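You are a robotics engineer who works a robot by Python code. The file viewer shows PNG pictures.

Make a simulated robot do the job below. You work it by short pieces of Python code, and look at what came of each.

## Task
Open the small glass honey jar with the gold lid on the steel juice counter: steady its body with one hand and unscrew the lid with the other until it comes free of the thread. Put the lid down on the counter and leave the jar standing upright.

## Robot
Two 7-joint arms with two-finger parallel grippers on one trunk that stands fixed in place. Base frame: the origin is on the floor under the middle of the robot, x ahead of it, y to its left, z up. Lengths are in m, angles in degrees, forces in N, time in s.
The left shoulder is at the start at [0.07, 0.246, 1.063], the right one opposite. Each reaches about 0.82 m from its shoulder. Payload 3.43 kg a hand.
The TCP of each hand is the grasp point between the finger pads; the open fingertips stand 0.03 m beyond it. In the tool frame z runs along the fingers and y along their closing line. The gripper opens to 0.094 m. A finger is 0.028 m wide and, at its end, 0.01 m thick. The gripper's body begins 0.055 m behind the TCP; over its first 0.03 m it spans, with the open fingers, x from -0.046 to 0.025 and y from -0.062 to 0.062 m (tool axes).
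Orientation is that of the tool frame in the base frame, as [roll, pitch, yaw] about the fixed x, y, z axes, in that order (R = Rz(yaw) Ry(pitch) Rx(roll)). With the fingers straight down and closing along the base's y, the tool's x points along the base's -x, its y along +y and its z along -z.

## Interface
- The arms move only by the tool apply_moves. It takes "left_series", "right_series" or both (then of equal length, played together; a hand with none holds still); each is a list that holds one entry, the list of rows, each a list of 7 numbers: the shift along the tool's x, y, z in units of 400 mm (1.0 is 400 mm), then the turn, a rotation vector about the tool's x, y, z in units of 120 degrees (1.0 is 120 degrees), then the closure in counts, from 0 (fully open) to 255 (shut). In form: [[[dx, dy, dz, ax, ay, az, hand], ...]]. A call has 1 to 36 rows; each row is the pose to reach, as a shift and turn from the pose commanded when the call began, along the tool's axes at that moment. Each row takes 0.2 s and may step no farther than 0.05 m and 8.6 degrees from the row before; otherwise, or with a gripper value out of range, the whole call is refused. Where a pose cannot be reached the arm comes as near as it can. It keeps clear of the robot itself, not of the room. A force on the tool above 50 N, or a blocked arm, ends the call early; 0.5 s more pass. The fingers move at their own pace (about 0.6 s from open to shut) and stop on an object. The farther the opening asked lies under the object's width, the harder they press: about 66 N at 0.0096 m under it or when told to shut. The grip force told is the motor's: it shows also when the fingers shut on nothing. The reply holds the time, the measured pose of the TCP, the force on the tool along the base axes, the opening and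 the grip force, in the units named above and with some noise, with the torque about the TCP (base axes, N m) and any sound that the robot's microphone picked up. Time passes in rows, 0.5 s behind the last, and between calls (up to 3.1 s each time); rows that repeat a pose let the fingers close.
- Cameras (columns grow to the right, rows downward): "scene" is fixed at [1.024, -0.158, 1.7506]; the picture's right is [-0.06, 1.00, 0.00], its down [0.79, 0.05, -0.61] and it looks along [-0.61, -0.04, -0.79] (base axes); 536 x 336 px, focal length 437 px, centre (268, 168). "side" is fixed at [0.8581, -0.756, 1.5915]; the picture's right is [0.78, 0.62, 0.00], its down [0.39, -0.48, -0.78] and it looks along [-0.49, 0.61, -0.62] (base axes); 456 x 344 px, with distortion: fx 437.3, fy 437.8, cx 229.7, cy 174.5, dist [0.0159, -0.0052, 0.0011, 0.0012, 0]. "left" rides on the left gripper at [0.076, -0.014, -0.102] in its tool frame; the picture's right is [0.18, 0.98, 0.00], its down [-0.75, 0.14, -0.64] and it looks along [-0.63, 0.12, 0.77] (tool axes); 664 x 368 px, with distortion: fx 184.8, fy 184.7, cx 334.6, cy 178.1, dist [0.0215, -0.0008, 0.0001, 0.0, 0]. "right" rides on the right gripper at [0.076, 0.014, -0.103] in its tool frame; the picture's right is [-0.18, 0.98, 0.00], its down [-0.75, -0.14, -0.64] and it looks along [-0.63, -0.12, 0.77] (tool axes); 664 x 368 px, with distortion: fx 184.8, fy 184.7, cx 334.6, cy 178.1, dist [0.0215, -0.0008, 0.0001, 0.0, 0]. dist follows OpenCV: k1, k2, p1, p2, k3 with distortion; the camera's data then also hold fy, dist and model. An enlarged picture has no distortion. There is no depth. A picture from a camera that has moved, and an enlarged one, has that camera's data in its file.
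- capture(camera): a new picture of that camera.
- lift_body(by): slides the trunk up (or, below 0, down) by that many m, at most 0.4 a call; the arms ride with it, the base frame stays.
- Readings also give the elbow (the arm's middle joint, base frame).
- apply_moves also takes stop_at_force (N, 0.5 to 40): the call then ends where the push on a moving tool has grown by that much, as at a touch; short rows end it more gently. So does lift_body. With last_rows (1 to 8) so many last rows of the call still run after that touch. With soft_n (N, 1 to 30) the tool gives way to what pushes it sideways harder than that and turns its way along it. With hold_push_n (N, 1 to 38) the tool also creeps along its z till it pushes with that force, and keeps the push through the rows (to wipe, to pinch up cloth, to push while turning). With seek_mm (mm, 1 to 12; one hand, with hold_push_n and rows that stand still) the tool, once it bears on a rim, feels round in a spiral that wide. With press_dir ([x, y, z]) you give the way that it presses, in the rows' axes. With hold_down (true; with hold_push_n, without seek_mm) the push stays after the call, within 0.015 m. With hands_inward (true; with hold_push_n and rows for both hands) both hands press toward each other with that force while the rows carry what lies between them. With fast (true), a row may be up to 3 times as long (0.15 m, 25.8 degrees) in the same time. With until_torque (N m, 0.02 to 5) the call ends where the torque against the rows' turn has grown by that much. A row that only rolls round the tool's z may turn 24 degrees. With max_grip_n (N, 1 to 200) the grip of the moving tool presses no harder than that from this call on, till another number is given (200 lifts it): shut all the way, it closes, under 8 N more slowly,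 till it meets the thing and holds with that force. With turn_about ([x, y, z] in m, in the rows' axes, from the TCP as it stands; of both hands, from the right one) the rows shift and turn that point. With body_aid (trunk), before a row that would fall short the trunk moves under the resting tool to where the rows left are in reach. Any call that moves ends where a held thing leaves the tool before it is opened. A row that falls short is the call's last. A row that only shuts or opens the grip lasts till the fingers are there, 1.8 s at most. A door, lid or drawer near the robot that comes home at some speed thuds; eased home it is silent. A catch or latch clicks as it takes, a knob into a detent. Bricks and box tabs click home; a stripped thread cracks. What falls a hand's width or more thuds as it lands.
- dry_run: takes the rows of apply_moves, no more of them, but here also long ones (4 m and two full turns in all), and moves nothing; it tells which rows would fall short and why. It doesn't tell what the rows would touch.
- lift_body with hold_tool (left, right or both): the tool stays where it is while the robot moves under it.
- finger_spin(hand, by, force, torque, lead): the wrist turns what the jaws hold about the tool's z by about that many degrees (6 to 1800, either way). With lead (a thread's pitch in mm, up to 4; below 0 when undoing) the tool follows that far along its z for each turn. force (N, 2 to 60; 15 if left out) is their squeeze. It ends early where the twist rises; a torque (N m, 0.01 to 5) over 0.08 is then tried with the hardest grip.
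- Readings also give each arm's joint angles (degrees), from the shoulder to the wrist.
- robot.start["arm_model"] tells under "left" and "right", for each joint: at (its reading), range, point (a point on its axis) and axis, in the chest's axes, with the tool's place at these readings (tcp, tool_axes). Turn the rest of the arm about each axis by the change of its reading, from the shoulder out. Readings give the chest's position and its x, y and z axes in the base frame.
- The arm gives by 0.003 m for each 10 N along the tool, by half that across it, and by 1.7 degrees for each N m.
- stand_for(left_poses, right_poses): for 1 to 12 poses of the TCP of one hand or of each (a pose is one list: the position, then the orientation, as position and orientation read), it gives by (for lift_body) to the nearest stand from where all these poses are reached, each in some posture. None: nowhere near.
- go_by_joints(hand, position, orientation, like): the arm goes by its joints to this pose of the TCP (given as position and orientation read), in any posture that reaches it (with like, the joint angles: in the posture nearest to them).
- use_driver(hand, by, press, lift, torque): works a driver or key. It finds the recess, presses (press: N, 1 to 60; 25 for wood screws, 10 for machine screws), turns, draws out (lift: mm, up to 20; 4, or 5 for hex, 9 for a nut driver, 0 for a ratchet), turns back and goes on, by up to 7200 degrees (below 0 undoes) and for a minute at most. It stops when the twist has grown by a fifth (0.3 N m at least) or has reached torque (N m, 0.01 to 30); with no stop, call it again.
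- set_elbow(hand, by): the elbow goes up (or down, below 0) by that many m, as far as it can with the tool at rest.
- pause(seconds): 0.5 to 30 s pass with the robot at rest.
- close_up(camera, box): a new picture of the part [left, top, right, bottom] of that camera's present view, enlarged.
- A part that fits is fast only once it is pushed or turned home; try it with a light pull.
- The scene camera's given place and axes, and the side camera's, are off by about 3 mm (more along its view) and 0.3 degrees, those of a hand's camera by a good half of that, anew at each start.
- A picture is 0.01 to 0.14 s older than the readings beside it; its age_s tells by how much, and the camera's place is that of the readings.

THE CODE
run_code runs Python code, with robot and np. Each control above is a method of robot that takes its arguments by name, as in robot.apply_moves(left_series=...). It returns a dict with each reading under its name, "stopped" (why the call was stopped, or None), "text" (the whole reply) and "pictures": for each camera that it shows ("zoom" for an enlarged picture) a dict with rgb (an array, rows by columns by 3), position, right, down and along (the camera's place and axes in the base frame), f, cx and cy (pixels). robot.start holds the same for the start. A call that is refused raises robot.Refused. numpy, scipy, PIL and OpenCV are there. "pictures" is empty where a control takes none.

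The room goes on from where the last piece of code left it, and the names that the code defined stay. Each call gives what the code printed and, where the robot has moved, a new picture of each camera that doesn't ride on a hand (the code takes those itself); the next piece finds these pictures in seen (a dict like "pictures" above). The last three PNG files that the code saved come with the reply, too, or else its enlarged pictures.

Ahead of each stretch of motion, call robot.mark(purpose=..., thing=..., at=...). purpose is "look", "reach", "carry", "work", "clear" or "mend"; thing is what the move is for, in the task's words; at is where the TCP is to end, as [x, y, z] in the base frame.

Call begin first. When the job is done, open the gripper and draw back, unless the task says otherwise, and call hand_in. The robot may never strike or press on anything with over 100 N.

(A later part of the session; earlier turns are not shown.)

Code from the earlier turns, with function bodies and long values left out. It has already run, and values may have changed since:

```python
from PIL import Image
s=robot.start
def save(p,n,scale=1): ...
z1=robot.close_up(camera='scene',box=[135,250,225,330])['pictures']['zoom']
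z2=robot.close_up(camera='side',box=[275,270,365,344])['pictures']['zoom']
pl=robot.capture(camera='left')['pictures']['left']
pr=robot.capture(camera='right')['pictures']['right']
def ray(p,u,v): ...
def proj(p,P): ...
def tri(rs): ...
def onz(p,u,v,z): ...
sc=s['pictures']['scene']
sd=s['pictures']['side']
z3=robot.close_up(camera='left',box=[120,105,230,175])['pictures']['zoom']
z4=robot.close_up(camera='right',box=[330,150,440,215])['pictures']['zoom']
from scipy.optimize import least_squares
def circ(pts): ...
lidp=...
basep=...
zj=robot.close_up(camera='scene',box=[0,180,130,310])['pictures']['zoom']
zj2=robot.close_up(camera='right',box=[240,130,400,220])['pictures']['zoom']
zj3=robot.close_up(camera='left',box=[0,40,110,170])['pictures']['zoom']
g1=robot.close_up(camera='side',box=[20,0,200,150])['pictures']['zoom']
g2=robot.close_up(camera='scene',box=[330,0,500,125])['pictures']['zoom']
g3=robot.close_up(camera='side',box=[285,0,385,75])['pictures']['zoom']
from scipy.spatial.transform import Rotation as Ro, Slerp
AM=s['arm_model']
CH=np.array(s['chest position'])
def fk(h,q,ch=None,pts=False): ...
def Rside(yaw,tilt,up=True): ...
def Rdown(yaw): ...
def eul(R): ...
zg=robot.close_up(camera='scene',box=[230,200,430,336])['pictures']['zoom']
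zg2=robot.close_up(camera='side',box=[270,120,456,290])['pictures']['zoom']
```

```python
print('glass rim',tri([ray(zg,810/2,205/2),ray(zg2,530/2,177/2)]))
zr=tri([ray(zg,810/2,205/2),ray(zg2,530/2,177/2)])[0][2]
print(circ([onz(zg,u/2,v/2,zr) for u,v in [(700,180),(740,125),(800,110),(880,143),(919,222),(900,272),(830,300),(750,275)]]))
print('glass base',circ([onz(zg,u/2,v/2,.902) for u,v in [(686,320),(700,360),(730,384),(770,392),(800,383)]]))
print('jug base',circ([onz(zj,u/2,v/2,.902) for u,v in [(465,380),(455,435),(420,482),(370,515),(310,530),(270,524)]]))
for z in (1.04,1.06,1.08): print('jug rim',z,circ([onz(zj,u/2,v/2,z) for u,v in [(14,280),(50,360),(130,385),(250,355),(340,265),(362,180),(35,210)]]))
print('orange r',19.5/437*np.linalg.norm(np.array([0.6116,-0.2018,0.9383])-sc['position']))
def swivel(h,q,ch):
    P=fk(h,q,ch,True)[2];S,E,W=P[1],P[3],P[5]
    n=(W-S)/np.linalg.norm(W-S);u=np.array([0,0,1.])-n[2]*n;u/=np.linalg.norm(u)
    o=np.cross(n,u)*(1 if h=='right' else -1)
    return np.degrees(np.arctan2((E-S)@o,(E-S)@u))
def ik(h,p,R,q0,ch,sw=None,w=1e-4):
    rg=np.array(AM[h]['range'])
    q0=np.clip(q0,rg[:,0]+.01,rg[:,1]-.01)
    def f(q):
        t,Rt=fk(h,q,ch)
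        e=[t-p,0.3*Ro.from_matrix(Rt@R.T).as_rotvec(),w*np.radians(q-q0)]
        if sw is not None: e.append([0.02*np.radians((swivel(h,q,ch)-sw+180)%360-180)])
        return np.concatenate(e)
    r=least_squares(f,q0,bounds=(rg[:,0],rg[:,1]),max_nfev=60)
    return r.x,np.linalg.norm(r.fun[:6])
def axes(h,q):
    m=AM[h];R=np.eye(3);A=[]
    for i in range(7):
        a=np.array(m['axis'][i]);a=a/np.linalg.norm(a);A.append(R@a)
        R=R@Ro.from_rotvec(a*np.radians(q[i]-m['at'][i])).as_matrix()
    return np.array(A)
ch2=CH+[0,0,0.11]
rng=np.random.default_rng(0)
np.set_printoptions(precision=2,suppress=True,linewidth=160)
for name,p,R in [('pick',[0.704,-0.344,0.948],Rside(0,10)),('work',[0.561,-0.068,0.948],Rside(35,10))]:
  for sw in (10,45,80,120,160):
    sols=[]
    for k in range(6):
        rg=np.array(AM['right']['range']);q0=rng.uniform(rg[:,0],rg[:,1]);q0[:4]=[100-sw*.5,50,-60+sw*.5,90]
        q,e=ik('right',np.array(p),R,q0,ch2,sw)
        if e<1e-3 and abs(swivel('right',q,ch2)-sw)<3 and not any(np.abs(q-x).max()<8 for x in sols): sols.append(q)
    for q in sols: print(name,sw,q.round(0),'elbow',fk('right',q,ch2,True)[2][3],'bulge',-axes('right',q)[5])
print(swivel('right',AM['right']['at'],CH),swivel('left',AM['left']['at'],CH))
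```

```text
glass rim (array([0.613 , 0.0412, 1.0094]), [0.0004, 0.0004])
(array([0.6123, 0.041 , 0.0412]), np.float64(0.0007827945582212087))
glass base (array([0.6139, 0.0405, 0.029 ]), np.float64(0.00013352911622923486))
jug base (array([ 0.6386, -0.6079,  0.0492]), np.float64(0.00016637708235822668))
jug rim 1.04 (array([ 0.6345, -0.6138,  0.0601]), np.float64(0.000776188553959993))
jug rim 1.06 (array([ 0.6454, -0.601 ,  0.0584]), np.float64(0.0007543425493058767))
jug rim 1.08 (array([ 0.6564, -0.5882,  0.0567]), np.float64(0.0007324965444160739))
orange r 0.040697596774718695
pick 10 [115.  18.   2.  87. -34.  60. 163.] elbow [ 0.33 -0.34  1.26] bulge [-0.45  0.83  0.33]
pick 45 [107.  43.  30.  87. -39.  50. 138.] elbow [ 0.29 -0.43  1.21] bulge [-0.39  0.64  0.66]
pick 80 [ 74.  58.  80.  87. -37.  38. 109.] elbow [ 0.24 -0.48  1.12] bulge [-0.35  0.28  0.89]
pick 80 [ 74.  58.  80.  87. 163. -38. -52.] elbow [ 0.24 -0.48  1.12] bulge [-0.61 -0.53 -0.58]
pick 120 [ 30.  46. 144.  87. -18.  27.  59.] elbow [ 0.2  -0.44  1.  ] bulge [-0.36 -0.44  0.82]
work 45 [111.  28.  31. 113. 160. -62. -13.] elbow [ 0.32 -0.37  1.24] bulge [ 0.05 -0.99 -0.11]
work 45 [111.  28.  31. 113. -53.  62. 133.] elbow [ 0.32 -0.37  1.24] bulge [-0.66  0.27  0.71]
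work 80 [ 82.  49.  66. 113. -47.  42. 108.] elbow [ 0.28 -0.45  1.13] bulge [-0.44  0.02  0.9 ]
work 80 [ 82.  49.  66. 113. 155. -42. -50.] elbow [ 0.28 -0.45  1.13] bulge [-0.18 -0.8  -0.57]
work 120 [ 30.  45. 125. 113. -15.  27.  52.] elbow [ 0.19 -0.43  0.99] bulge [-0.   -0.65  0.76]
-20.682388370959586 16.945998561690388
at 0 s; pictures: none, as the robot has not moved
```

```python
J=np.array([0.709,-0.3445]);ZC=0.902
Rp=Rside(5,10)
Gp=np.array([*J,0.948])-0.007*Rp[:,2]
q0=np.array(AM['right']['at'])
np.set_printoptions(precision=3,suppress=True,linewidth=160)
pre=Gp-0.14*Rp[:,2]+[0,0,0.04]
print(Gp,pre)
for sw,seed in [(30,[107,43,30,87,-39,50,138]),(55,[107,43,30,87,-39,50,138]),(15,[120,20,0,90,130,-60,0]),(35,[120,20,0,90,130,-60,0])]:
    q1,e=ik('right',pre,Rp,np.array(seed,float),CH,sw)
    q2,e2=ik('right',Gp,Rp,q1,CH,sw)
    print(sw,q1.round(0),e,'at grasp',q2.round(0),-axes('right',q2)[5])
    for u in np.linspace(0,1,9):
        t,R,P=fk('right',q0+(q1-q0)*u,CH,True);print('   ',t,'z',R[:,2],'x',R[:,0],'wrist',P[5])
def rows_from(p0,R0,poses,grips):
    out=[]
    for (p,R),g in zip(poses,grips):
        out.append([*map(float,R0.T@(np.array(p)-p0)/0.4),*map(float,np.degrees(Ro.from_matrix(R0.T@R).as_rotvec())/120),float(g)])
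    return out
p0=np.array(s['right_position']);R0=Ro.from_euler('xyz',s['right_orientation'],degrees=True).as_matrix()
rv=Ro.from_matrix(R0.T@Rp).as_rotvec();print(np.degrees(rv),R0@rv)
for rvv in (rv,rv*(1-2*np.pi/np.linalg.norm(rv))):
    rows=[[*map(float,R0.T@(pre-p0)*u/0.4),*map(float,np.degrees(rvv)*u/120),0] for u in np.linspace(0,1,25)[1:]]
    print(robot.dry_run(right_series=[rows])['text'])
```

```text
[ 0.702 -0.345  0.949] [ 0.565 -0.357  1.014]
30 [ 28.  96. 147. 127.   1.  33.  78.] 0.0027647258770299595 at grasp [133.  34.   9.  95. -39.  42. 157.] [-0.503  0.758  0.415]
    [ 0.375 -0.43   1.281] z [-0.    -0.001 -1.   ] x [-1.     0.001  0.   ] wrist [ 0.375 -0.43   1.471]
    [ 0.488 -0.354  1.066] z [-0.222  0.327 -0.919] x [-0.967  0.05   0.251] wrist [ 0.53  -0.417  1.24 ]
    [ 0.492 -0.23   0.901] z [-0.354  0.613 -0.706] x [-0.851  0.103  0.516] wrist [ 0.559 -0.346  1.035]
    [ 0.463 -0.11   0.835] z [-0.319  0.836 -0.446] x [-0.658  0.143  0.74 ] wrist [ 0.524 -0.269  0.919]
    [ 0.466 -0.046  0.844] z [-0.101  0.969 -0.226] x [-0.412  0.166  0.896] wrist [ 0.485 -0.23   0.887]
    [ 0.509 -0.064  0.878] z [ 0.251  0.961 -0.118] x [-0.149  0.158  0.976] wrist [ 0.461 -0.246  0.9  ]
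    [ 0.556 -0.155  0.908] z [ 0.62   0.773 -0.133] x [0.076 0.109 0.991] wrist [ 0.439 -0.302  0.934]
    [ 0.574 -0.275  0.947] z [ 0.878  0.439 -0.192] x [0.193 0.042 0.98 ] wrist [ 0.407 -0.358  0.984]
    [ 0.563 -0.358  1.013] z [ 0.981  0.088 -0.172] x [0.171 0.015 0.985] wrist [ 0.376 -0.375  1.046]
55 [ 28.  96. 147. 127.   1.  34.  77.] 0.0014832598946985301 at grasp [123.  52.  31.  95. -30.  33. 131.] [-0.426  0.529  0.734]
    [ 0.375 -0.43   1.281] z [-0.    -0.001 -1.   ] x [-1.     0.001  0.   ] wrist [ 0.375 -0.43   1.471]
    [ 0.489 -0.354  1.066] z [-0.22   0.327 -0.919] x [-0.967  0.048  0.249] wrist [ 0.53  -0.416  1.241]
    [ 0.493 -0.229  0.902] z [-0.351  0.613 -0.707] x [-0.853  0.101  0.511] wrist [ 0.56  -0.346  1.036]
    [ 0.464 -0.109  0.836] z [-0.317  0.837 -0.446] x [-0.663  0.141  0.735] wrist [ 0.524 -0.268  0.92 ]
    [ 0.467 -0.044  0.845] z [-0.099  0.969 -0.225] x [-0.42   0.164  0.893] wrist [ 0.485 -0.228  0.888]
    [ 0.51  -0.062  0.879] z [ 0.251  0.961 -0.116] x [-0.157  0.158  0.975] wrist [ 0.462 -0.244  0.901]
    [ 0.557 -0.153  0.91 ] z [ 0.62   0.774 -0.13 ] x [0.069 0.111 0.991] wrist [ 0.44  -0.3    0.935]
    [ 0.576 -0.273  0.948] z [ 0.878  0.44  -0.189] x [0.189 0.044 0.981] wrist [ 0.409 -0.357  0.984]
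    [ 0.564 -0.358  1.013] z [ 0.981  0.087 -0.173] x [0.172 0.015 0.985] wrist [ 0.377 -0.374  1.046]
15 [164.  22. -17. 127. 161. -54.  18.] 6.012566520716537e-08 at grasp [134.  23.  -0.  95. 164. -48.  15.] [-0.379 -0.874  0.306]
    [ 0.375 -0.43   1.281] z [-0.    -0.001 -1.   ] x [-1.     0.001  0.   ] wrist [ 0.375 -0.43   1.471]
    [ 0.429 -0.395  1.235] z [ 0.174  0.329 -0.928] x [-0.984  0.088 -0.153] wrist [ 0.396 -0.457  1.411]
    [ 0.475 -0.359  1.211] z [ 0.331  0.599 -0.729] x [-0.94   0.276 -0.2  ] wrist [ 0.412 -0.473  1.349]
    [ 0.513 -0.335  1.2  ] z [ 0.482  0.747 -0.457] x [-0.864  0.493 -0.106] wrist [ 0.421 -0.477  1.287]
    [ 0.545 -0.328  1.192] z [ 0.632  0.752 -0.187] x [-0.745  0.656  0.121] wrist [ 0.425 -0.471  1.227]
    [ 0.57  -0.336  1.173] z [0.776 0.631 0.008] x [-0.573  0.7    0.426] wrist [ 0.422 -0.456  1.172]
    [ 0.584 -0.351  1.137] z [0.897 0.436 0.078] x [-0.35   0.592  0.726] wrist [ 0.413 -0.433  1.122]
    [ 0.583 -0.361  1.082] z [0.972 0.233 0.009] x [-0.091  0.346  0.934] wrist [ 0.399 -0.405  1.08 ]
    [ 0.565 -0.357  1.014] z [ 0.981  0.086 -0.174] x [0.173 0.015 0.985] wrist [ 0.378 -0.373  1.047]
35 [170.  40. -13. 127. 163. -44.  -7.] 8.727891612343158e-08 at grasp [132.  38.  13.  95. 163. -40.  -7.] [-0.433 -0.901 -0.011]
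    [ 0.375 -0.43   1.281] z [-0.    -0.001 -1.   ] x [-1.     0.001  0.   ] wrist [ 0.375 -0.43   1.471]
    [ 0.431 -0.401  1.234] z [ 0.206  0.371 -0.906] x [-0.978  0.062 -0.197] wrist [ 0.392 -0.471  1.406]
    [ 0.479 -0.371  1.215] z [ 0.388  0.653 -0.65 ] x [-0.921  0.26  -0.289] wrist [ 0.405 -0.495  1.338]
    [ 0.518 -0.357  1.211] z [ 0.553  0.771 -0.316] x [-0.833  0.509 -0.216] wrist [ 0.413 -0.503  1.271]
    [ 0.55  -0.361  1.206] z [ 0.702  0.712 -0.01 ] x [-0.712  0.702  0.02 ] wrist [ 0.416 -0.496  1.208]
    [ 0.573 -0.378  1.185] z [0.834 0.524 0.173] x [-0.549  0.756  0.357] wrist [ 0.414 -0.477  1.152]
    [ 0.585 -0.391  1.142] z [0.936 0.298 0.189] x [-0.342  0.633  0.695] wrist [ 0.407 -0.448  1.106]
    [ 0.583 -0.388  1.081] z [0.99  0.13  0.052] x [-0.096  0.36   0.928] wrist [ 0.395 -0.412  1.071]
    [ 0.565 -0.357  1.014] z [ 0.981  0.086 -0.174] x [0.173 0.015 0.985] wrist [ 0.378 -0.373  1.047]
[-113.189    5.158  134.883] [ 1.976  0.082 -2.354]
every row is in reach
right hand would fall short: row 4, 5, 6, 7, 8, 9, 10, 11, 12, 13, 14, 15, 16, 17, 18, 19, 20, 21, 22, 23, 24 (row 4: the arm would meet the robot's body; short by 0.014 m and 7.0 degrees; another posture of the arm reaches the last pose; with body_aid the robot looks for a place from which the rows are in reach)
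at 0 s; pictures: scene, side
```

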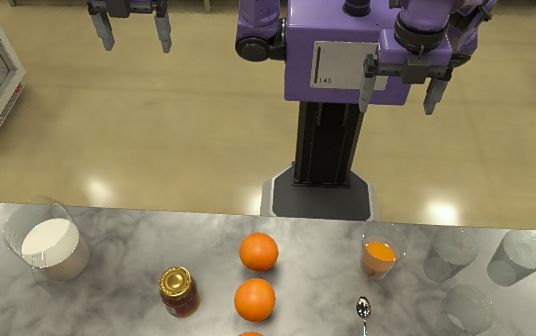

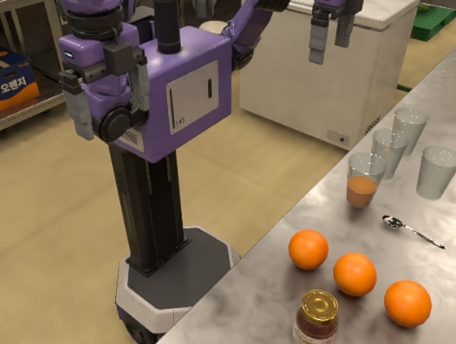

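```python
ch2=CH+[0,0,0.12]
qa,e=ik('right',p0,R0,q0,ch2);print(qa.round(0),e,swivel('right',qa,ch2))
pre=Gp-0.13*Rp[:,2]+[0,0,0.05];print(pre)
for qs in (q0,qa):
  for sw,seed in [(30,[120,30,10,110,-39,50,150]),(50,[110,43,30,110,-39,50,138])]:
    q1,e=ik('right',pre,Rp,np.array(seed,float),ch2,sw)
    q2,e2=ik('right',Gp,Rp,q1,ch2,sw)
    print(sw,q1.round(0),e,'at grasp',q2.round(0),-axes('right',q2)[5])
    for u in np.linspace(0,1,9):
        t,R,P=fk('right',qs+(q1-qs)*u,ch2,True);print('   ',t,'z',R[:,2],'x',R[:,0],'wrist',P[5])
W=np.array([0.557,-0.075])
ql=np.array(AM['left']['at'])
for z in (1.15,1.02,0.935):
  for sw in (15,45,70):
    q,e=ik('left',np.array([*W,z]),Rdown(180),np.array([110,-10,40,55,60,-140,100.]),ch2,sw);print('left',z,sw,q.round(0),round(e,4),round(swivel('left',q,ch2)))
```

```text
[ 168.  -17.  -49.   97.   55. -107.  -15.] 4.6016324458624905e-07 -27.02018412291287
[ 0.575 -0.356  1.022]
30 [144.  42.  -6. 120. -51.  62. 147.] 4.109272837768433e-08 at grasp [111.  35.  16.  85. -47.  53. 155.] [-0.497  0.747  0.442]
    [ 0.375 -0.43   1.401] z [-0.    -0.001 -1.   ] x [-1.     0.001  0.   ] wrist [ 0.375 -0.43   1.591]
    [ 0.428 -0.463  1.321] z [ 0.069  0.027 -0.997] x [-0.861  0.506 -0.046] wrist [ 0.414 -0.468  1.511]
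    [ 0.468 -0.494  1.238] z [ 0.142 -0.027 -0.989] x [-0.534  0.84  -0.099] wrist [ 0.441 -0.489  1.426]
    [ 0.5   -0.517  1.157] z [ 0.232 -0.114 -0.966] x [-0.157  0.976 -0.153] wrist [ 0.456 -0.495  1.341]
    [ 0.527 -0.523  1.088] z [ 0.361 -0.186 -0.914] x [ 0.176  0.976 -0.129] wrist [ 0.459 -0.488  1.261]
    [ 0.552 -0.506  1.034] z [ 0.534 -0.197 -0.822] x [0.413 0.909 0.05 ] wrist [ 0.451 -0.469  1.191]
    [ 0.573 -0.466  1.003] z [ 0.725 -0.132 -0.676] x [0.5   0.775 0.385] wrist [ 0.435 -0.441  1.132]
    [ 0.582 -0.411  0.999] z [ 0.888 -0.015 -0.459] x [0.405 0.496 0.768] wrist [ 0.414 -0.408  1.086]
    [ 0.575 -0.356  1.022] z [ 0.981  0.086 -0.174] x [0.173 0.015 0.985] wrist [ 0.388 -0.372  1.055]
50 [145.  60.   1. 120. -48.  51. 132.] 8.684543495329782e-08 at grasp [102.  47.  36.  85. -49.  44. 142.] [-0.459  0.648  0.607]
    [ 0.375 -0.43   1.401] z [-0.    -0.001 -1.   ] x [-1.     0.001  0.   ] wrist [ 0.375 -0.43   1.591]
    [ 0.425 -0.465  1.313] z [ 0.056  0.076 -0.996] x [-0.886  0.464 -0.014] wrist [ 0.415 -0.48   1.502]
    [ 0.464 -0.492  1.22 ] z [ 0.12   0.079 -0.99 ] x [-0.61   0.792 -0.011] wrist [ 0.441 -0.507  1.408]
    [ 0.492 -0.505  1.13 ] z [ 0.204  0.044 -0.978] x [-0.279  0.96  -0.015] wrist [ 0.453 -0.513  1.316]
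    [ 0.516 -0.5    1.053] z [ 0.328  0.011 -0.945] x [0.034 0.999 0.024] wrist [ 0.454 -0.502  1.232]
    [ 0.54  -0.476  0.998] z [ 0.497  0.01  -0.868] x [0.286 0.942 0.174] wrist [ 0.445 -0.478  1.163]
    [ 0.561 -0.436  0.973] z [ 0.692  0.045 -0.721] x [0.424 0.783 0.455] wrist [ 0.43  -0.445  1.11 ]
    [ 0.575 -0.392  0.982] z [ 0.87   0.088 -0.485] x [0.391 0.478 0.787] wrist [ 0.41  -0.408  1.074]
    [ 0.575 -0.356  1.022] z [ 0.981  0.086 -0.174] x [0.173 0.015 0.985] wrist [ 0.388 -0.372  1.055]
30 [144.  42.  -6. 120. -51.  62. 147.] 4.109272837768433e-08 at grasp [111.  35.  16.  85. -47.  53. 155.] [-0.497  0.747  0.442]
    [ 0.376 -0.429  1.282] z [-0.    -0.002 -1.   ] x [-1.     0.002 -0.   ] wrist [ 0.376 -0.429  1.472]
    [ 0.407 -0.465  1.214] z [ 0.029 -0.074 -0.997] x [-0.896  0.44  -0.059] wrist [ 0.402 -0.451  1.403]
    [ 0.435 -0.493  1.148] z [ 0.086 -0.161 -0.983] x [-0.65   0.739 -0.178] wrist [ 0.418 -0.462  1.335]
    [ 0.463 -0.506  1.088] z [ 0.19  -0.23  -0.954] x [-0.337  0.898 -0.284] wrist [ 0.426 -0.463  1.269]
    [ 0.493 -0.502  1.037] z [ 0.347 -0.252 -0.903] x [-0.007  0.963 -0.271] wrist [ 0.427 -0.454  1.209]
    [ 0.525 -0.479  1.001] z [ 0.539 -0.209 -0.816] x [ 0.275  0.959 -0.064] wrist [ 0.422 -0.439  1.156]
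    [ 0.552 -0.44   0.985] z [ 0.733 -0.11  -0.672] x [0.424 0.845 0.325] wrist [ 0.413 -0.419  1.113]
    [ 0.57  -0.395  0.993] z [ 0.891  0.007 -0.455] x [0.381 0.536 0.754] wrist [ 0.401 -0.396  1.079]
    [ 0.575 -0.356  1.022] z [ 0.981  0.086 -0.174] x [0.173 0.015 0.985] wrist [ 0.388 -0.372  1.055]
50 [145.  60.   1. 120. -48.  51. 132.] 8.684543495329782e-08 at grasp [102.  47.  36.  85. -49.  44. 142.] [-0.459  0.648  0.607]
    [ 0.376 -0.429  1.282] z [-0.    -0.002 -1.   ] x [-1.     0.002 -0.   ] wrist [ 0.376 -0.429  1.472]
    [ 0.405 -0.462  1.205] z [ 0.015 -0.019 -1.   ] x [-0.916  0.401 -0.022] wrist [ 0.402 -0.459  1.395]
    [ 0.43  -0.482  1.129] z [ 0.062 -0.051 -0.997] x [-0.713  0.697 -0.08 ] wrist [ 0.418 -0.473  1.318]
    [ 0.455 -0.486  1.059] z [ 0.157 -0.072 -0.985] x [-0.446  0.885 -0.136] wrist [ 0.425 -0.472  1.246]
    [ 0.483 -0.472  1.003] z [ 0.305 -0.06  -0.95 ] x [-0.146  0.983 -0.109] wrist [ 0.425 -0.46   1.184]
    [ 0.513 -0.443  0.967] z [ 0.495 -0.01  -0.869] x [0.142 0.987 0.069] wrist [ 0.419 -0.441  1.133]
    [ 0.542 -0.406  0.959] z [ 0.697  0.059 -0.715] x [0.339 0.851 0.401] wrist [ 0.41  -0.417  1.094]
    [ 0.565 -0.373  0.978] z [ 0.872  0.107 -0.477] x [0.36  0.52  0.775] wrist [ 0.399 -0.393  1.069]
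    [ 0.575 -0.356  1.022] z [ 0.981  0.086 -0.174] x [0.173 0.015 0.985] wrist [ 0.388 -0.372  1.055]
left 1.15 15 [ 130.  -21.   35.   42.   18. -104.   71.] 0.0 15
left 1.15 45 [ 121.  -13.   60.   42.   -7. -111.   83.] 0.0 45
left 1.15 70 [ 112.  -10.   81.   42.  -25. -121.   93.] 0.0 70
left 1.02 15 [123. -21.  31.  54.   7. -81.  63.] 0.0 15
left 1.02 45 [113. -11.  54.  54. -20. -90.  78.] 0.0 45
left 1.02 70 [ 102.   -6.   75.   54.  -39. -102.   88.] 0.0 70
left 0.935 15 [114. -23.  28.  53.   1. -72.  61.] 0.0001 17
left 0.935 45 [105. -13.  50.  53. -27. -80.  74.] 0.0 45
left 0.935 70 [ 94.  -7.  70.  53. -47. -92.  84.] 0.0 70
at 0 s; pictures: none, as the robot has not moved
```

```python
pre=Gp-0.135*Rp[:,2]+[0,0,0.07]
q1,e=ik('right',pre,Rp,np.array([144,42,-6,120,-51,62,147.]),ch2,35);print(pre,q1,e)
robot.mark(purpose='reach',thing='honey jar body',at=[float(x) for x in Gp])
r=robot.lift_body(by=0.12,hold_tool='both');print(r['text'])
qs=np.array(r['right_joint angles']);chn=np.array(r['chest position'])
path=np.array([fk('right',qs+(q1-qs)*u,chn)[0] for u in np.linspace(0,1,11)]);print(path)
if r['stopped'] is None and e<1e-3 and path[:,2].min()>0.98 and path[:,1].min()>-0.53:
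    r=robot.go_by_joints(hand='right',position=[float(x) for x in pre],orientation=eul(Rp),like=[float(x) for x in q1]);print(r['text'])
    pr=robot.capture(camera='right')['pictures']['right'];save(pr,'r.png',2)
```

```text
[ 0.57  -0.357  1.043] [150.129  45.354  -7.459 122.572 -49.061  57.314 144.46 ] 1.1331568880544826e-08
t: 2.3
left_position: [0.489, 0.0189, 1.2667]
left_orientation: [-180.0, 0.1, 179.9]
left_wrist_force: [0.2, 0.7, -0.5]
left_torque: [0.0, 0.03, 0.0]
left_width: 0.0941
left_gripper_force: 0.0
left_joint angles: [154.7, -3.3, 37.8, 68.2, 22.1, -108.9, 71.0]
left_elbow: [0.2147, 0.2121, 1.4318]
right_position: [0.3752, -0.4304, 1.2808]
right_orientation: [-180.0, 0.0, 179.9]
right_wrist_force: [-0.5, -0.1, -0.9]
right_torque: [-0.01, -0.03, -0.01]
right_width: 0.094
right_gripper_force: 0.1
right_joint angles: [167.3, -17.4, -50.1, 96.7, 55.1, -107.4, -15.3]
right_elbow: [0.1507, -0.1792, 1.4492]
trunk travel left (down, up): [-0.763, 0.077]
chest position: [-0.0003, -0.0003, 1.1799]
chest axes: [[1.0, 0.0, -0.0001], [0.0, 1.0, 0.0001], [0.0001, -0.0001, 1.0]]
[[ 0.375 -0.43   1.281]
 [ 0.397 -0.46   1.228]
 [ 0.417 -0.484  1.175]
 [ 0.436 -0.501  1.124]
 [ 0.457 -0.507  1.078]
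 [ 0.481 -0.502  1.04 ]
 [ 0.506 -0.484  1.012]
 [ 0.531 -0.456  0.996]
 [ 0.551 -0.422  0.996]
 [ 0.565 -0.386  1.011]
 [ 0.57  -0.356  1.041]]
t: 6.0
left_position: [0.489, 0.0192, 1.2674]
left_orientation: [-180.0, 0.1, 179.9]
left_wrist_force: [-0.5, -0.3, 0.1]
left_torque: [0.0, 0.02, 0.01]
left_width: 0.0941
left_gripper_force: 0.0
left_joint angles: [154.7, -3.2, 37.7, 68.7, 21.8, -108.2, 70.7]
left_elbow: [0.2142, 0.2123, 1.4337]
right_position: [0.5699, -0.3573, 1.0421]
right_orientation: [-179.5, -79.9, 4.1]
right_wrist_force: [0.2, 0.4, -1.2]
right_torque: [0.0, 0.0, 0.0]
right_width: 0.094
right_gripper_force: 0.1
right_joint angles: [150.3, 47.7, -6.8, 122.5, -48.5, 56.1, 142.5]
right_elbow: [0.1907, -0.4633, 1.3355]
trunk travel left (down, up): [-0.763, 0.077]
chest position: [0.0006, -0.0001, 1.1826]
chest axes: [[1.0, 0.0, -0.0001], [0.0, 1.0, 0.0002], [0.0001, -0.0002, 1.0]]
at 6 s; pictures: scene, side, r.png
```

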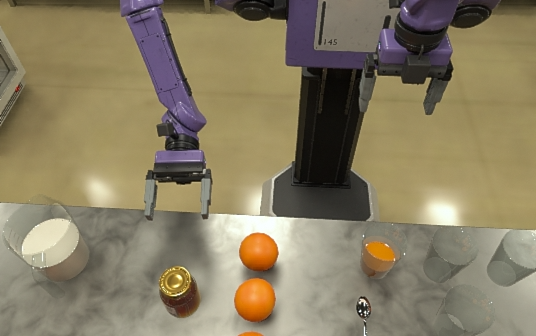

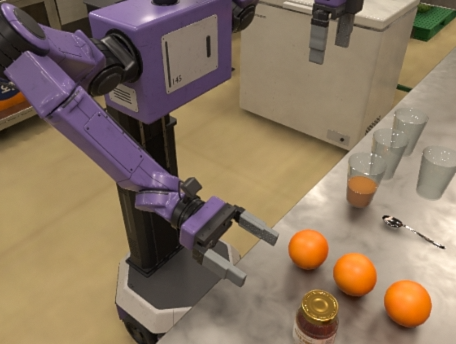

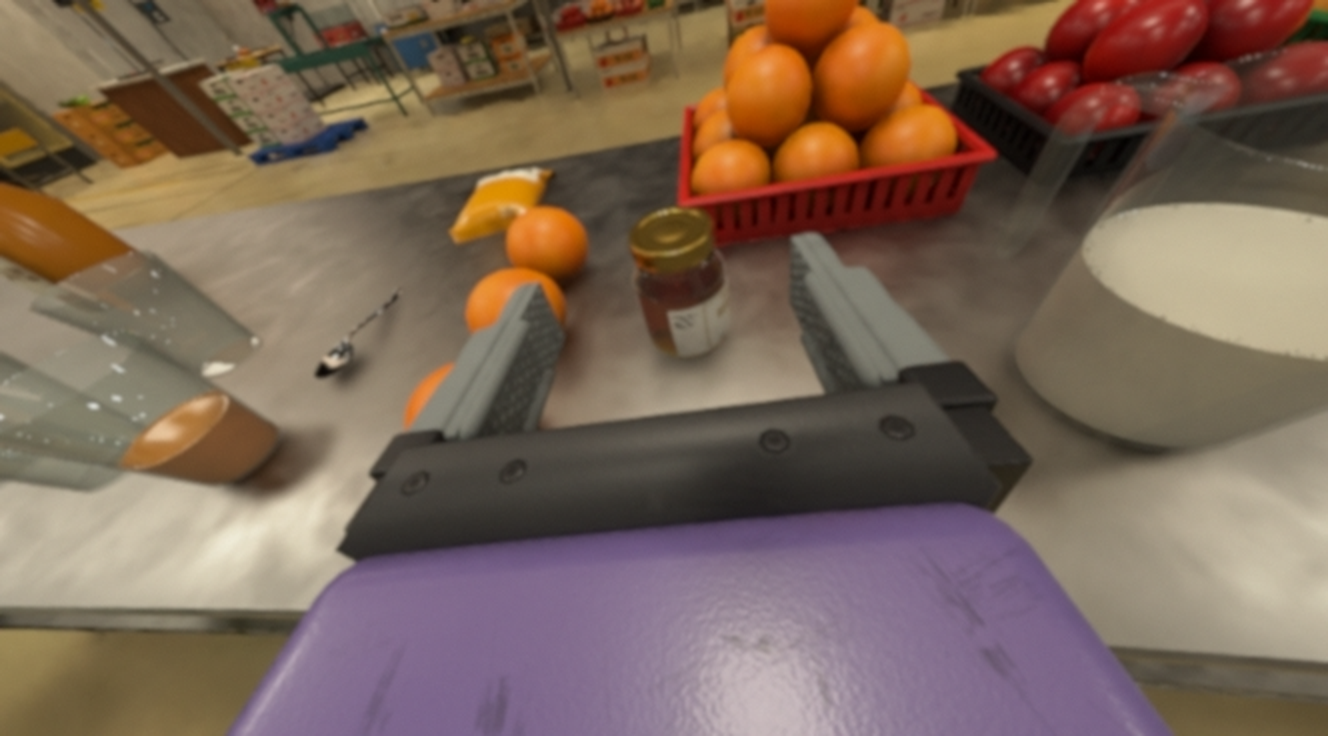

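```python
from PIL import ImageDraw
def overlay(p,name,circles,scale=2,pts=()):
    im=Image.fromarray(p['rgb']).resize((int(p['rgb'].shape[1]*scale),int(p['rgb'].shape[0]*scale)),Image.LANCZOS);d=ImageDraw.Draw(im)
    a=np.linspace(0,2*np.pi,60)
    for c,rad in circles:
        P=np.array(c)+rad*np.stack([np.cos(a),np.sin(a),0*a],1)
        for u,v in proj(p,P)*scale: d.ellipse([u-1,v-1,u+1,v+1],fill=(0,255,255))
    for P in pts:
        u,v=proj(p,P)[0]*scale;d.ellipse([u-3,v-3,u+3,v+3],fill=(255,0,0))
    im.save(name)
z6=robot.close_up(camera='right',box=[270,95,420,190])['pictures']['zoom']
overlay(z6,'z6.png',[([*J,1.001],.0287),([*J,0.986],.0287),([*J,0.903],.035)])
def pose(r,h): return np.array(r[h+'_position']),Ro.from_euler('xyz',r[h+'_orientation'],degrees=True).as_matrix()
pp,RR=pose(r,'right')
tp=[pp+RR@np.array(x) for x in [(0,0,0),(.014,.047,.03),(-.014,.047,.03),(.014,-.047,.03),(-.014,-.047,.03),(.076,.014,-.103),(0,0,-.19),(-.046,0,-.055)]]
g1=robot.close_up(camera='side',box=[120,160,300,300])['pictures']['zoom'];overlay(g1,'g1.png',[],2.5,tp)
g2=robot.close_up(camera='scene',box=[110,100,250,225])['pictures']['zoom'];overlay(g2,'g2.png',[],2.5,tp)
```

```text
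at 6 s; pictures: z6.png, g1.png, g2.png
```

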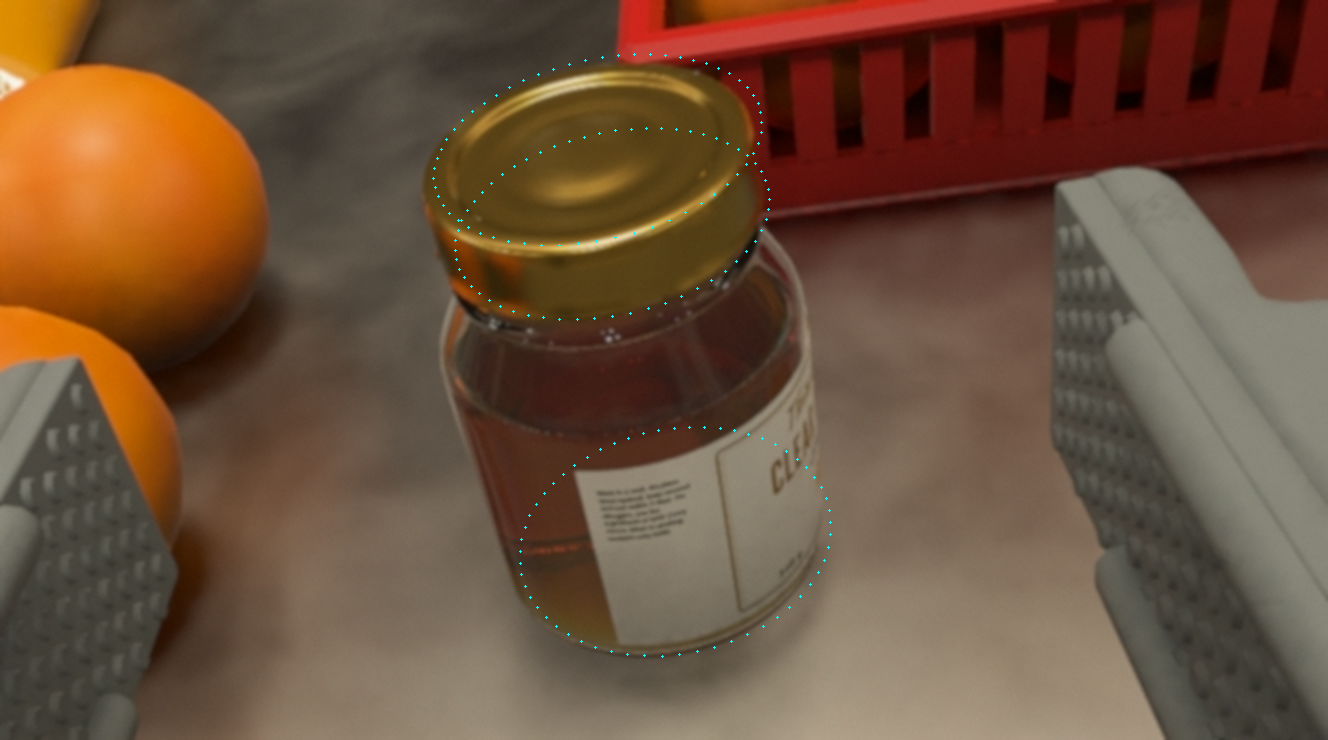

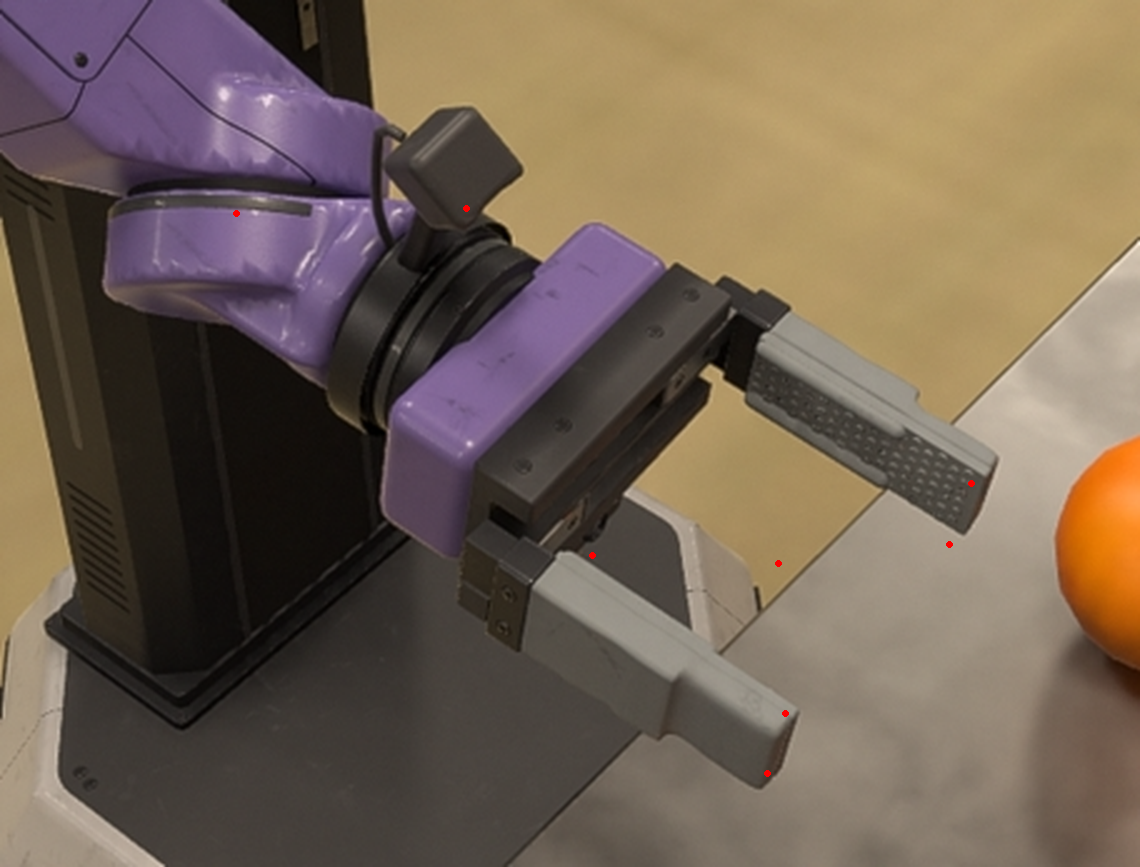

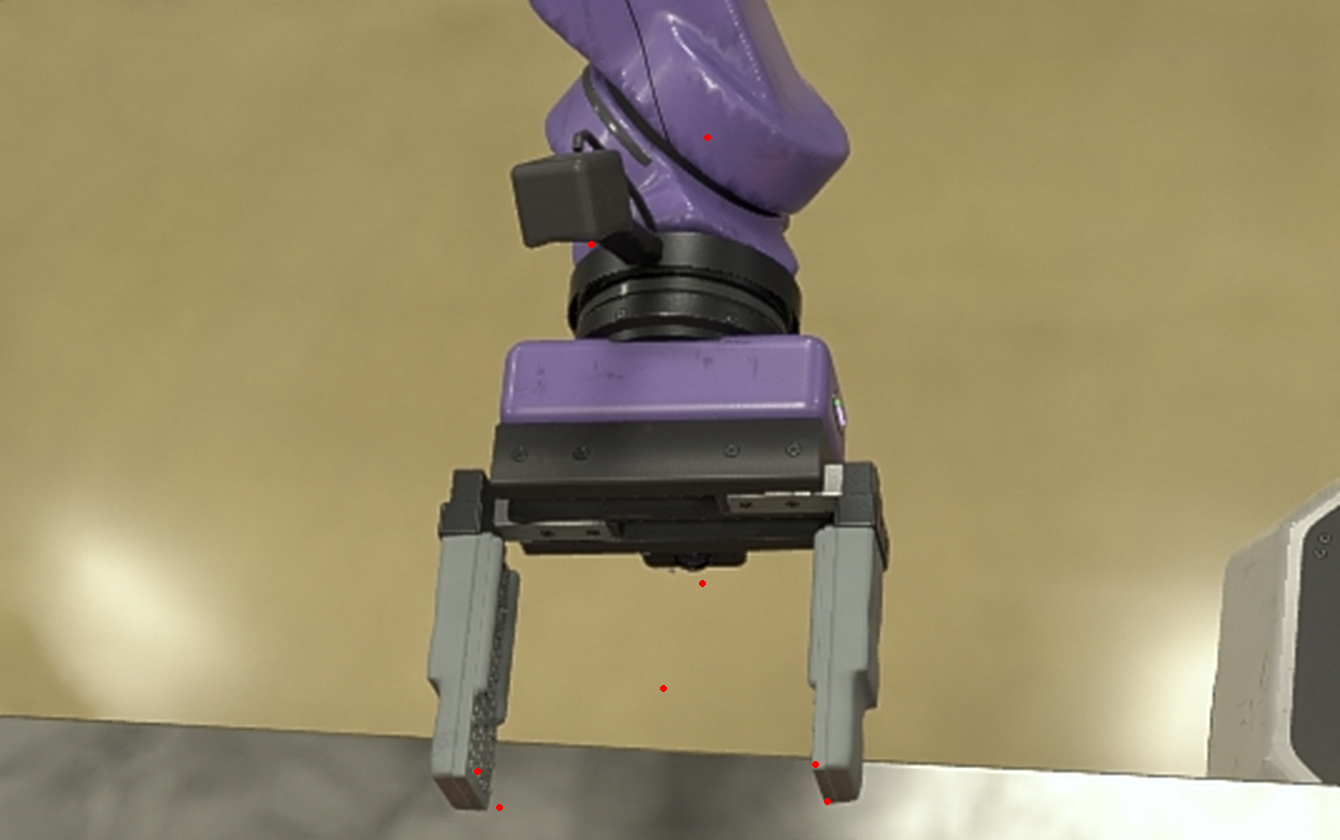

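```python
J=np.array([0.7085,-0.3435])
Gp=np.array([*J,0.949])-0.007*Rp[:,2]
cmd={'right':(pre.copy(),Rp.copy()),'left':pose(r,'left')}
def ease(n):
    u=np.arange(1,n+1)/n;return u*u*(3-2*u)
def bez(P,u):
    P=[np.array(p,float) for p in P]
    while len(P)>1: P=[a+(b-a)*u for a,b in zip(P[:-1],P[1:])]
    return P[0]
def play(dry=False,show=True,**kw):
    args={};ends={}
    for h in ('left','right'):
        if h in kw:
            poses,grips=kw.pop(h)
            if np.isscalar(grips): grips=[grips]*len(poses)
            args[h+'_series']=[rows_from(*cmd[h],poses,grips)];ends[h]=poses[-1]
    if dry:
        print(robot.dry_run(**args)['text']);return
    res=robot.apply_moves(**args,**kw)
    for h in ends:
        cmd[h]=(np.array(ends[h][0]),ends[h][1]) if res['stopped'] is None else pose(res,h)
    if show: print(res['stopped']);print(res['text'])
    return res
poses=[(bez([pre,Gp-0.10*Rp[:,2],Gp],u),Rp) for u in ease(10)]
play(dry=True,right=(poses,0))
robot.mark(purpose='reach',thing='honey jar body',at=[float(x) for x in Gp])
r=play(right=(poses,0))
if r['stopped'] is None and np.linalg.norm(r['right_wrist_force'])<4 and np.linalg.norm(np.array(r['right_position'])-Gp)<0.004:
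    r=play(right=([(Gp,Rp)]*4,[35,58,80,255]))
    pr=robot.capture(camera='right')['pictures']['right'];save(pr,'r.png',2)
```

```text
every row is in reach
None
t: 8.5
left_position: [0.489, 0.0192, 1.2675]
left_orientation: [-180.0, 0.1, 179.9]
left_wrist_force: [-0.3, -0.5, -0.5]
left_torque: [-0.02, 0.02, 0.01]
left_width: 0.0941
left_gripper_force: 0.1
left_joint angles: [154.8, -3.2, 37.7, 68.7, 21.8, -108.2, 70.7]
left_elbow: [0.2142, 0.2123, 1.4337]
right_position: [0.7019, -0.344, 0.949]
right_orientation: [-179.8, -80.0, 4.7]
right_wrist_force: [-0.7, -0.5, -0.4]
right_torque: [0.0, 0.02, 0.01]
right_width: 0.094
right_gripper_force: 0.1
right_joint angles: [110.0, 36.1, 18.6, 84.8, -47.0, 51.8, 153.6]
right_elbow: [0.3041, -0.4098, 1.2424]
right joints allow a turn about the tool's z of: [120.0, -360.0]
trunk travel left (down, up): [-0.763, 0.077]
chest position: [0.0006, -0.0001, 1.1826]
chest axes: [[1.0, 0.0, -0.0001], [0.0, 1.0, 0.0001], [0.0001, -0.0001, 1.0]]
None
t: 10.1
left_position: [0.4892, 0.0202, 1.2669]
left_orientation: [-180.0, 0.0, 179.9]
left_wrist_force: [0.5, 0.0, -0.3]
left_mean force: [-0.25, -0.06, -0.03]
left_torque: [0.04, -0.03, 0.03]
left_width: 0.0941
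left_gripper_force: 0.1
left_joint angles: [154.7, -3.2, 37.7, 68.7, 21.8, -108.2, 70.7]
left_elbow: [0.2142, 0.2123, 1.4337]
right_position: [0.7036, -0.345, 0.9485]
right_orientation: [-179.7, -79.9, 4.6]
right_wrist_force: [0.3, 0.6, 0.0]
right_mean force: [-0.19, -0.04, -0.01]
right_torque: [0.01, -0.02, 0.02]
right_width: 0.0716
right_gripper_force: 66.0
right_joint angles: [110.0, 36.1, 18.6, 84.6, -47.1, 51.7, 153.8]
right_elbow: [0.3029, -0.4063, 1.2385]
right joints allow a turn about the tool's z of: [120.0, -360.0]
trunk travel left (down, up): [-0.763, 0.077]
chest position: [0.0009, -0.0002, 1.1826]
chest axes: [[1.0, 0.0, -0.0005], [0.0, 1.0, 0.0003], [0.0005, -0.0003, 1.0]]
at 10 s; pictures: scene, side, r.png
```

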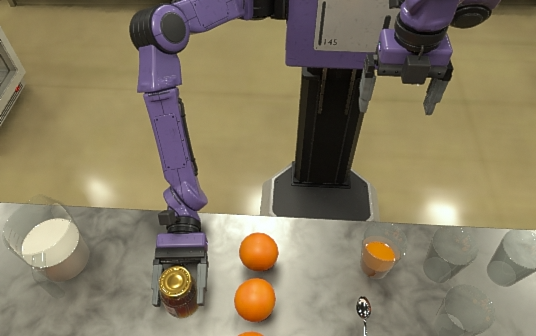

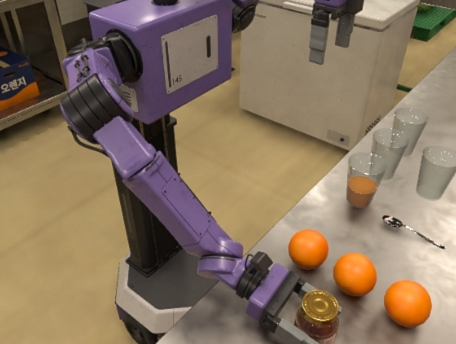

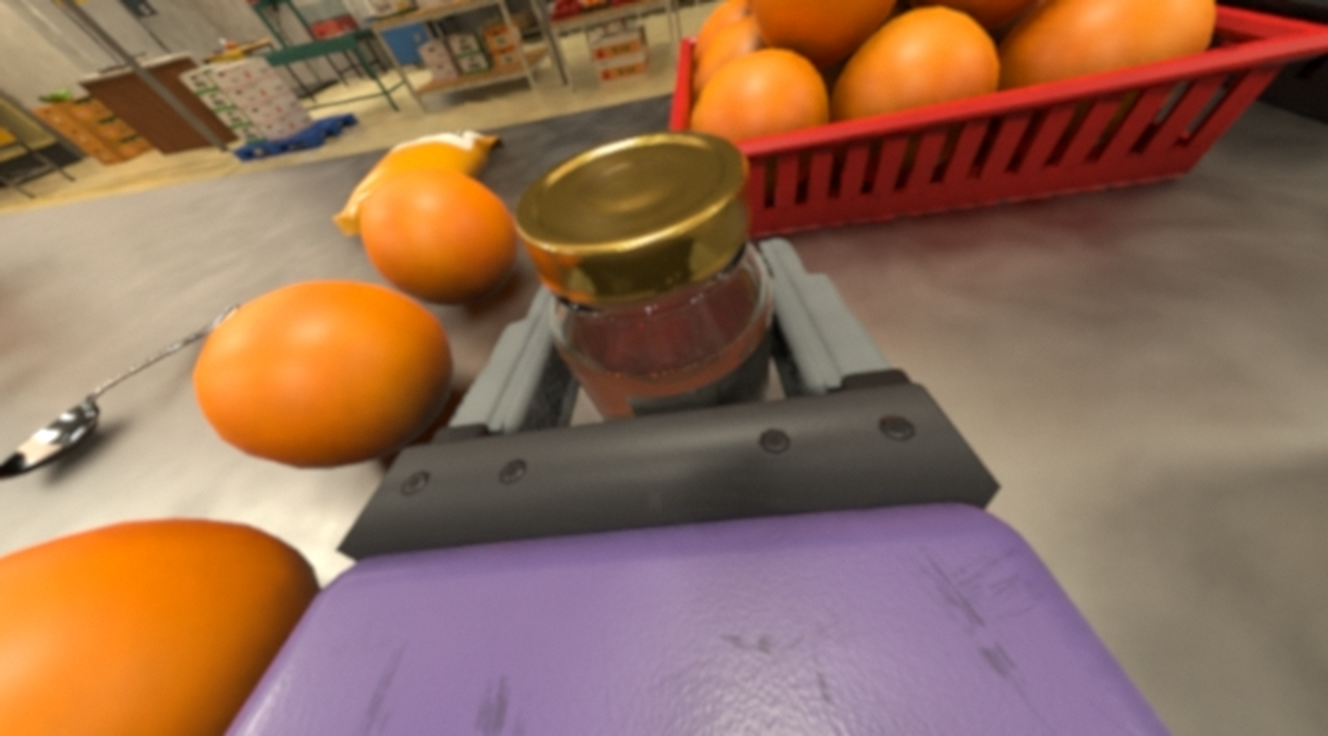

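```python
z7=robot.close_up(camera='right',box=[210,55,450,215])['pictures']['zoom']
overlay(z7,'z7.png',[([*J,1.000],.0287),([*J,0.986],.0287),([*J,0.97],.035)],2)
z8=robot.close_up(camera='scene',box=[125,240,235,330])['pictures']['zoom']
pp,RR=pose(r,'right');pick_meas=(pp.copy(),RR.copy())
overlay(z8,'z8.png',[([*J,1.000],.0287),([*J,0.903],.035)],2,[pp+RR@np.array(x) for x in [(.014,.0358,.03),(.014,-.0358,.03)]])
def box(lo,hi,st=0.008):
    g=np.meshgrid(*[np.linspace(a,b,max(2,int((b-a)/st)+1)) for a,b in zip(lo,hi)]);return np.stack([x.ravel() for x in g],1)
def handpts(h,w):
    sy=1 if h=='right' else -1
    return np.vstack([box([-.014,w/2,0],[.014,w/2+.012,.03]),box([-.014,-w/2-.012,0],[.014,-w/2,.03]),
      box([-.014,w/2,-.075],[.014,w/2+.018,0]),box([-.014,-w/2-.018,-.075],[.014,-w/2,0]),
      box([-.027,-.052,-.105],[.027,.052,-.055]),box([-.046,-.017,-.1],[-.02,.017,-.055]),box([-.04,-.04,-.22],[.04,.04,-.105],.012),
      box([.06,sy*.017-.02,-.14],[.112,sy*.017+.02,-.092])])
from scipy.spatial import cKDTree
def clear_env(P):
    d={}
    for n,c in (('or1',[0.6116,-0.2018,0.94]),('or2',[0.7136,-0.2009,0.94])): d[n]=np.linalg.norm(P-c,axis=1).min()-0.041
    for n,c,rad,zt in (('glass',[0.613,0.041],.042,1.01),('jug',[0.64,-0.607],.062,1.055)):
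        d[n]=np.hypot(np.maximum(np.linalg.norm(P[:,:2]-c,axis=1)-rad,0),np.maximum(P[:,2]-zt,0)).min()
    return d
a=np.linspace(0,2*np.pi,24,endpoint=False)
jarw=np.vstack([np.c_[J[0]+rad*np.cos(a),J[1]+rad*np.sin(a),0*a+z] for z,rad in [(.902,.035),(.92,.035),(.94,.035),(.96,.035),(.975,.035),(.99,.029),(1.0,.029)]])
jart=(jarw-Gp)@Rp
RH=np.vstack([handpts('right',.072),jart])
Rw=Rside(30,10);W=np.array([0.558,-0.077])
Gw=np.array([*W,0.949])-0.007*Rw[:,2]
def arc(A,B,hh,u):
    up=np.array([0,0,hh]);return bez([A,A+up*.6,A+up*1.15,B+up*1.15,B+up*.6,B],u)
N=32
rp=[(arc(Gp,Gw+[0,0,.005],0.125,u),Rside(5+25*u,10)) for u in ease(N)]
def trap(n,k=4):
    v=np.minimum(1,np.minimum(np.arange(1,n+1),np.arange(n,0,-1))/k);return np.cumsum(v)/v.sum()
L0=cmd['left'][0];Lpre=np.array([*W,1.075]);YL=-45
lp=[(bez([L0,[0.53,-0.03,1.267],[*W,1.30],Lpre],u),Rdown(179.9+(YL-179.9)*w)) for u,w in zip(ease(N),trap(N))]
print('max step',np.abs(np.diff(trap(N))).max()*225)
for (p,R),(p2,R2) in zip(rp,lp):
    A=RH@R.T+p;B=handpts('left',.094)@R2.T+p2
    print(p,{k:round(float(v),3) for k,v in clear_env(A).items()},'hands',round(cKDTree(A).query(B)[0].min(),3))
lg=list(np.linspace(0,48,N))
play(dry=True,right=(rp,255),left=(lp,lg))
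```

```text
max step 7.758620689655188
[ 0.702 -0.344  0.951] {'or1': 0.055, 'or2': 0.05, 'glass': 0.295, 'jug': 0.141} hands 0.351
[ 0.702 -0.344  0.954] {'or1': 0.056, 'or2': 0.051, 'glass': 0.296, 'jug': 0.14} hands 0.348
[ 0.702 -0.344  0.959] {'or1': 0.057, 'or2': 0.051, 'glass': 0.296, 'jug': 0.14} hands 0.344
[ 0.702 -0.344  0.966] {'or1': 0.059, 'or2': 0.052, 'glass': 0.296, 'jug': 0.14} hands 0.34
[ 0.701 -0.343  0.974] {'or1': 0.06, 'or2': 0.052, 'glass': 0.296, 'jug': 0.139} hands 0.335
[ 0.701 -0.342  0.984] {'or1': 0.062, 'or2': 0.053, 'glass': 0.295, 'jug': 0.14} hands 0.33
[ 0.699 -0.34   0.994] {'or1': 0.063, 'or2': 0.054, 'glass': 0.293, 'jug': 0.141} hands 0.325
[ 0.697 -0.336  1.005] {'or1': 0.065, 'or2': 0.055, 'glass': 0.29, 'jug': 0.144} hands 0.318
[ 0.694 -0.33   1.016] {'or1': 0.066, 'or2': 0.055, 'glass': 0.284, 'jug': 0.149} hands 0.311
[ 0.689 -0.322  1.027] {'or1': 0.066, 'or2': 0.053, 'glass': 0.274, 'jug': 0.157} hands 0.302
[ 0.682 -0.31   1.038] {'or1': 0.065, 'or2': 0.049, 'glass': 0.262, 'jug': 0.168} hands 0.29
[ 0.674 -0.295  1.047] {'or1': 0.058, 'or2': 0.045, 'glass': 0.247, 'jug': 0.182} hands 0.274
[ 0.664 -0.278  1.055] {'or1': 0.048, 'or2': 0.043, 'glass': 0.229, 'jug': 0.199} hands 0.244
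[ 0.652 -0.257  1.061] {'or1': 0.04, 'or2': 0.043, 'glass': 0.209, 'jug': 0.22} hands 0.212
[ 0.64  -0.235  1.064] {'or1': 0.036, 'or2': 0.045, 'glass': 0.187, 'jug': 0.242} hands 0.183
[ 0.627 -0.212  1.066] {'or1': 0.038, 'or2': 0.049, 'glass': 0.163, 'jug': 0.266} hands 0.153
[ 0.614 -0.189  1.065] {'or1': 0.038, 'or2': 0.057, 'glass': 0.139, 'jug': 0.29} hands 0.125
[ 0.601 -0.167  1.062] {'or1': 0.033, 'or2': 0.066, 'glass': 0.117, 'jug': 0.313} hands 0.101
[ 0.59  -0.147  1.057] {'or1': 0.032, 'or2': 0.077, 'glass': 0.097, 'jug': 0.334} hands 0.082
[ 0.58  -0.129  1.05 ] {'or1': 0.035, 'or2': 0.087, 'glass': 0.079, 'jug': 0.352} hands 0.07
[ 0.571 -0.115  1.041] {'or1': 0.04, 'or2': 0.097, 'glass': 0.066, 'jug': 0.366} hands 0.063
[ 0.565 -0.103  1.032] {'or1': 0.045, 'or2': 0.102, 'glass': 0.057, 'jug': 0.378} hands 0.058
[ 0.56  -0.094  1.021] {'or1': 0.05, 'or2': 0.105, 'glass': 0.05, 'jug': 0.386} hands 0.05
[ 0.556 -0.088  1.01 ] {'or1': 0.05, 'or2': 0.106, 'glass': 0.046, 'jug': 0.391} hands 0.043
[ 0.554 -0.084  0.999] {'or1': 0.048, 'or2': 0.107, 'glass': 0.044, 'jug': 0.394} hands 0.037
[ 0.553 -0.082  0.989] {'or1': 0.045, 'or2': 0.107, 'glass': 0.043, 'jug': 0.395} hands 0.031
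[ 0.552 -0.081  0.979] {'or1': 0.043, 'or2': 0.106, 'glass': 0.043, 'jug': 0.395} hands 0.024
[ 0.552 -0.081  0.971] {'or1': 0.042, 'or2': 0.106, 'glass': 0.043, 'jug': 0.395} hands 0.018
[ 0.552 -0.08   0.964] {'or1': 0.041, 'or2': 0.106, 'glass': 0.043, 'jug': 0.394} hands 0.014
[ 0.552 -0.08   0.959] {'or1': 0.04, 'or2': 0.106, 'glass': 0.044, 'jug': 0.393} hands 0.013
[ 0.552 -0.08   0.956] {'or1': 0.04, 'or2': 0.105, 'glass': 0.044, 'jug': 0.393} hands 0.012
[ 0.552 -0.08   0.955] {'or1': 0.04, 'or2': 0.105, 'glass': 0.044, 'jug': 0.393} hands 0.012
left hand would fall short: row 25, 26, 27, 28, 29, 30, 31, 32 (row 25: the arm would meet the robot's body; short by 0.004 m and 79.0 degrees; another posture of the arm reaches the last pose; with body_aid the robot looks for a place from which the rows are in reach)
at 10 s; pictures: scene, side, z7.png, z8.png
```

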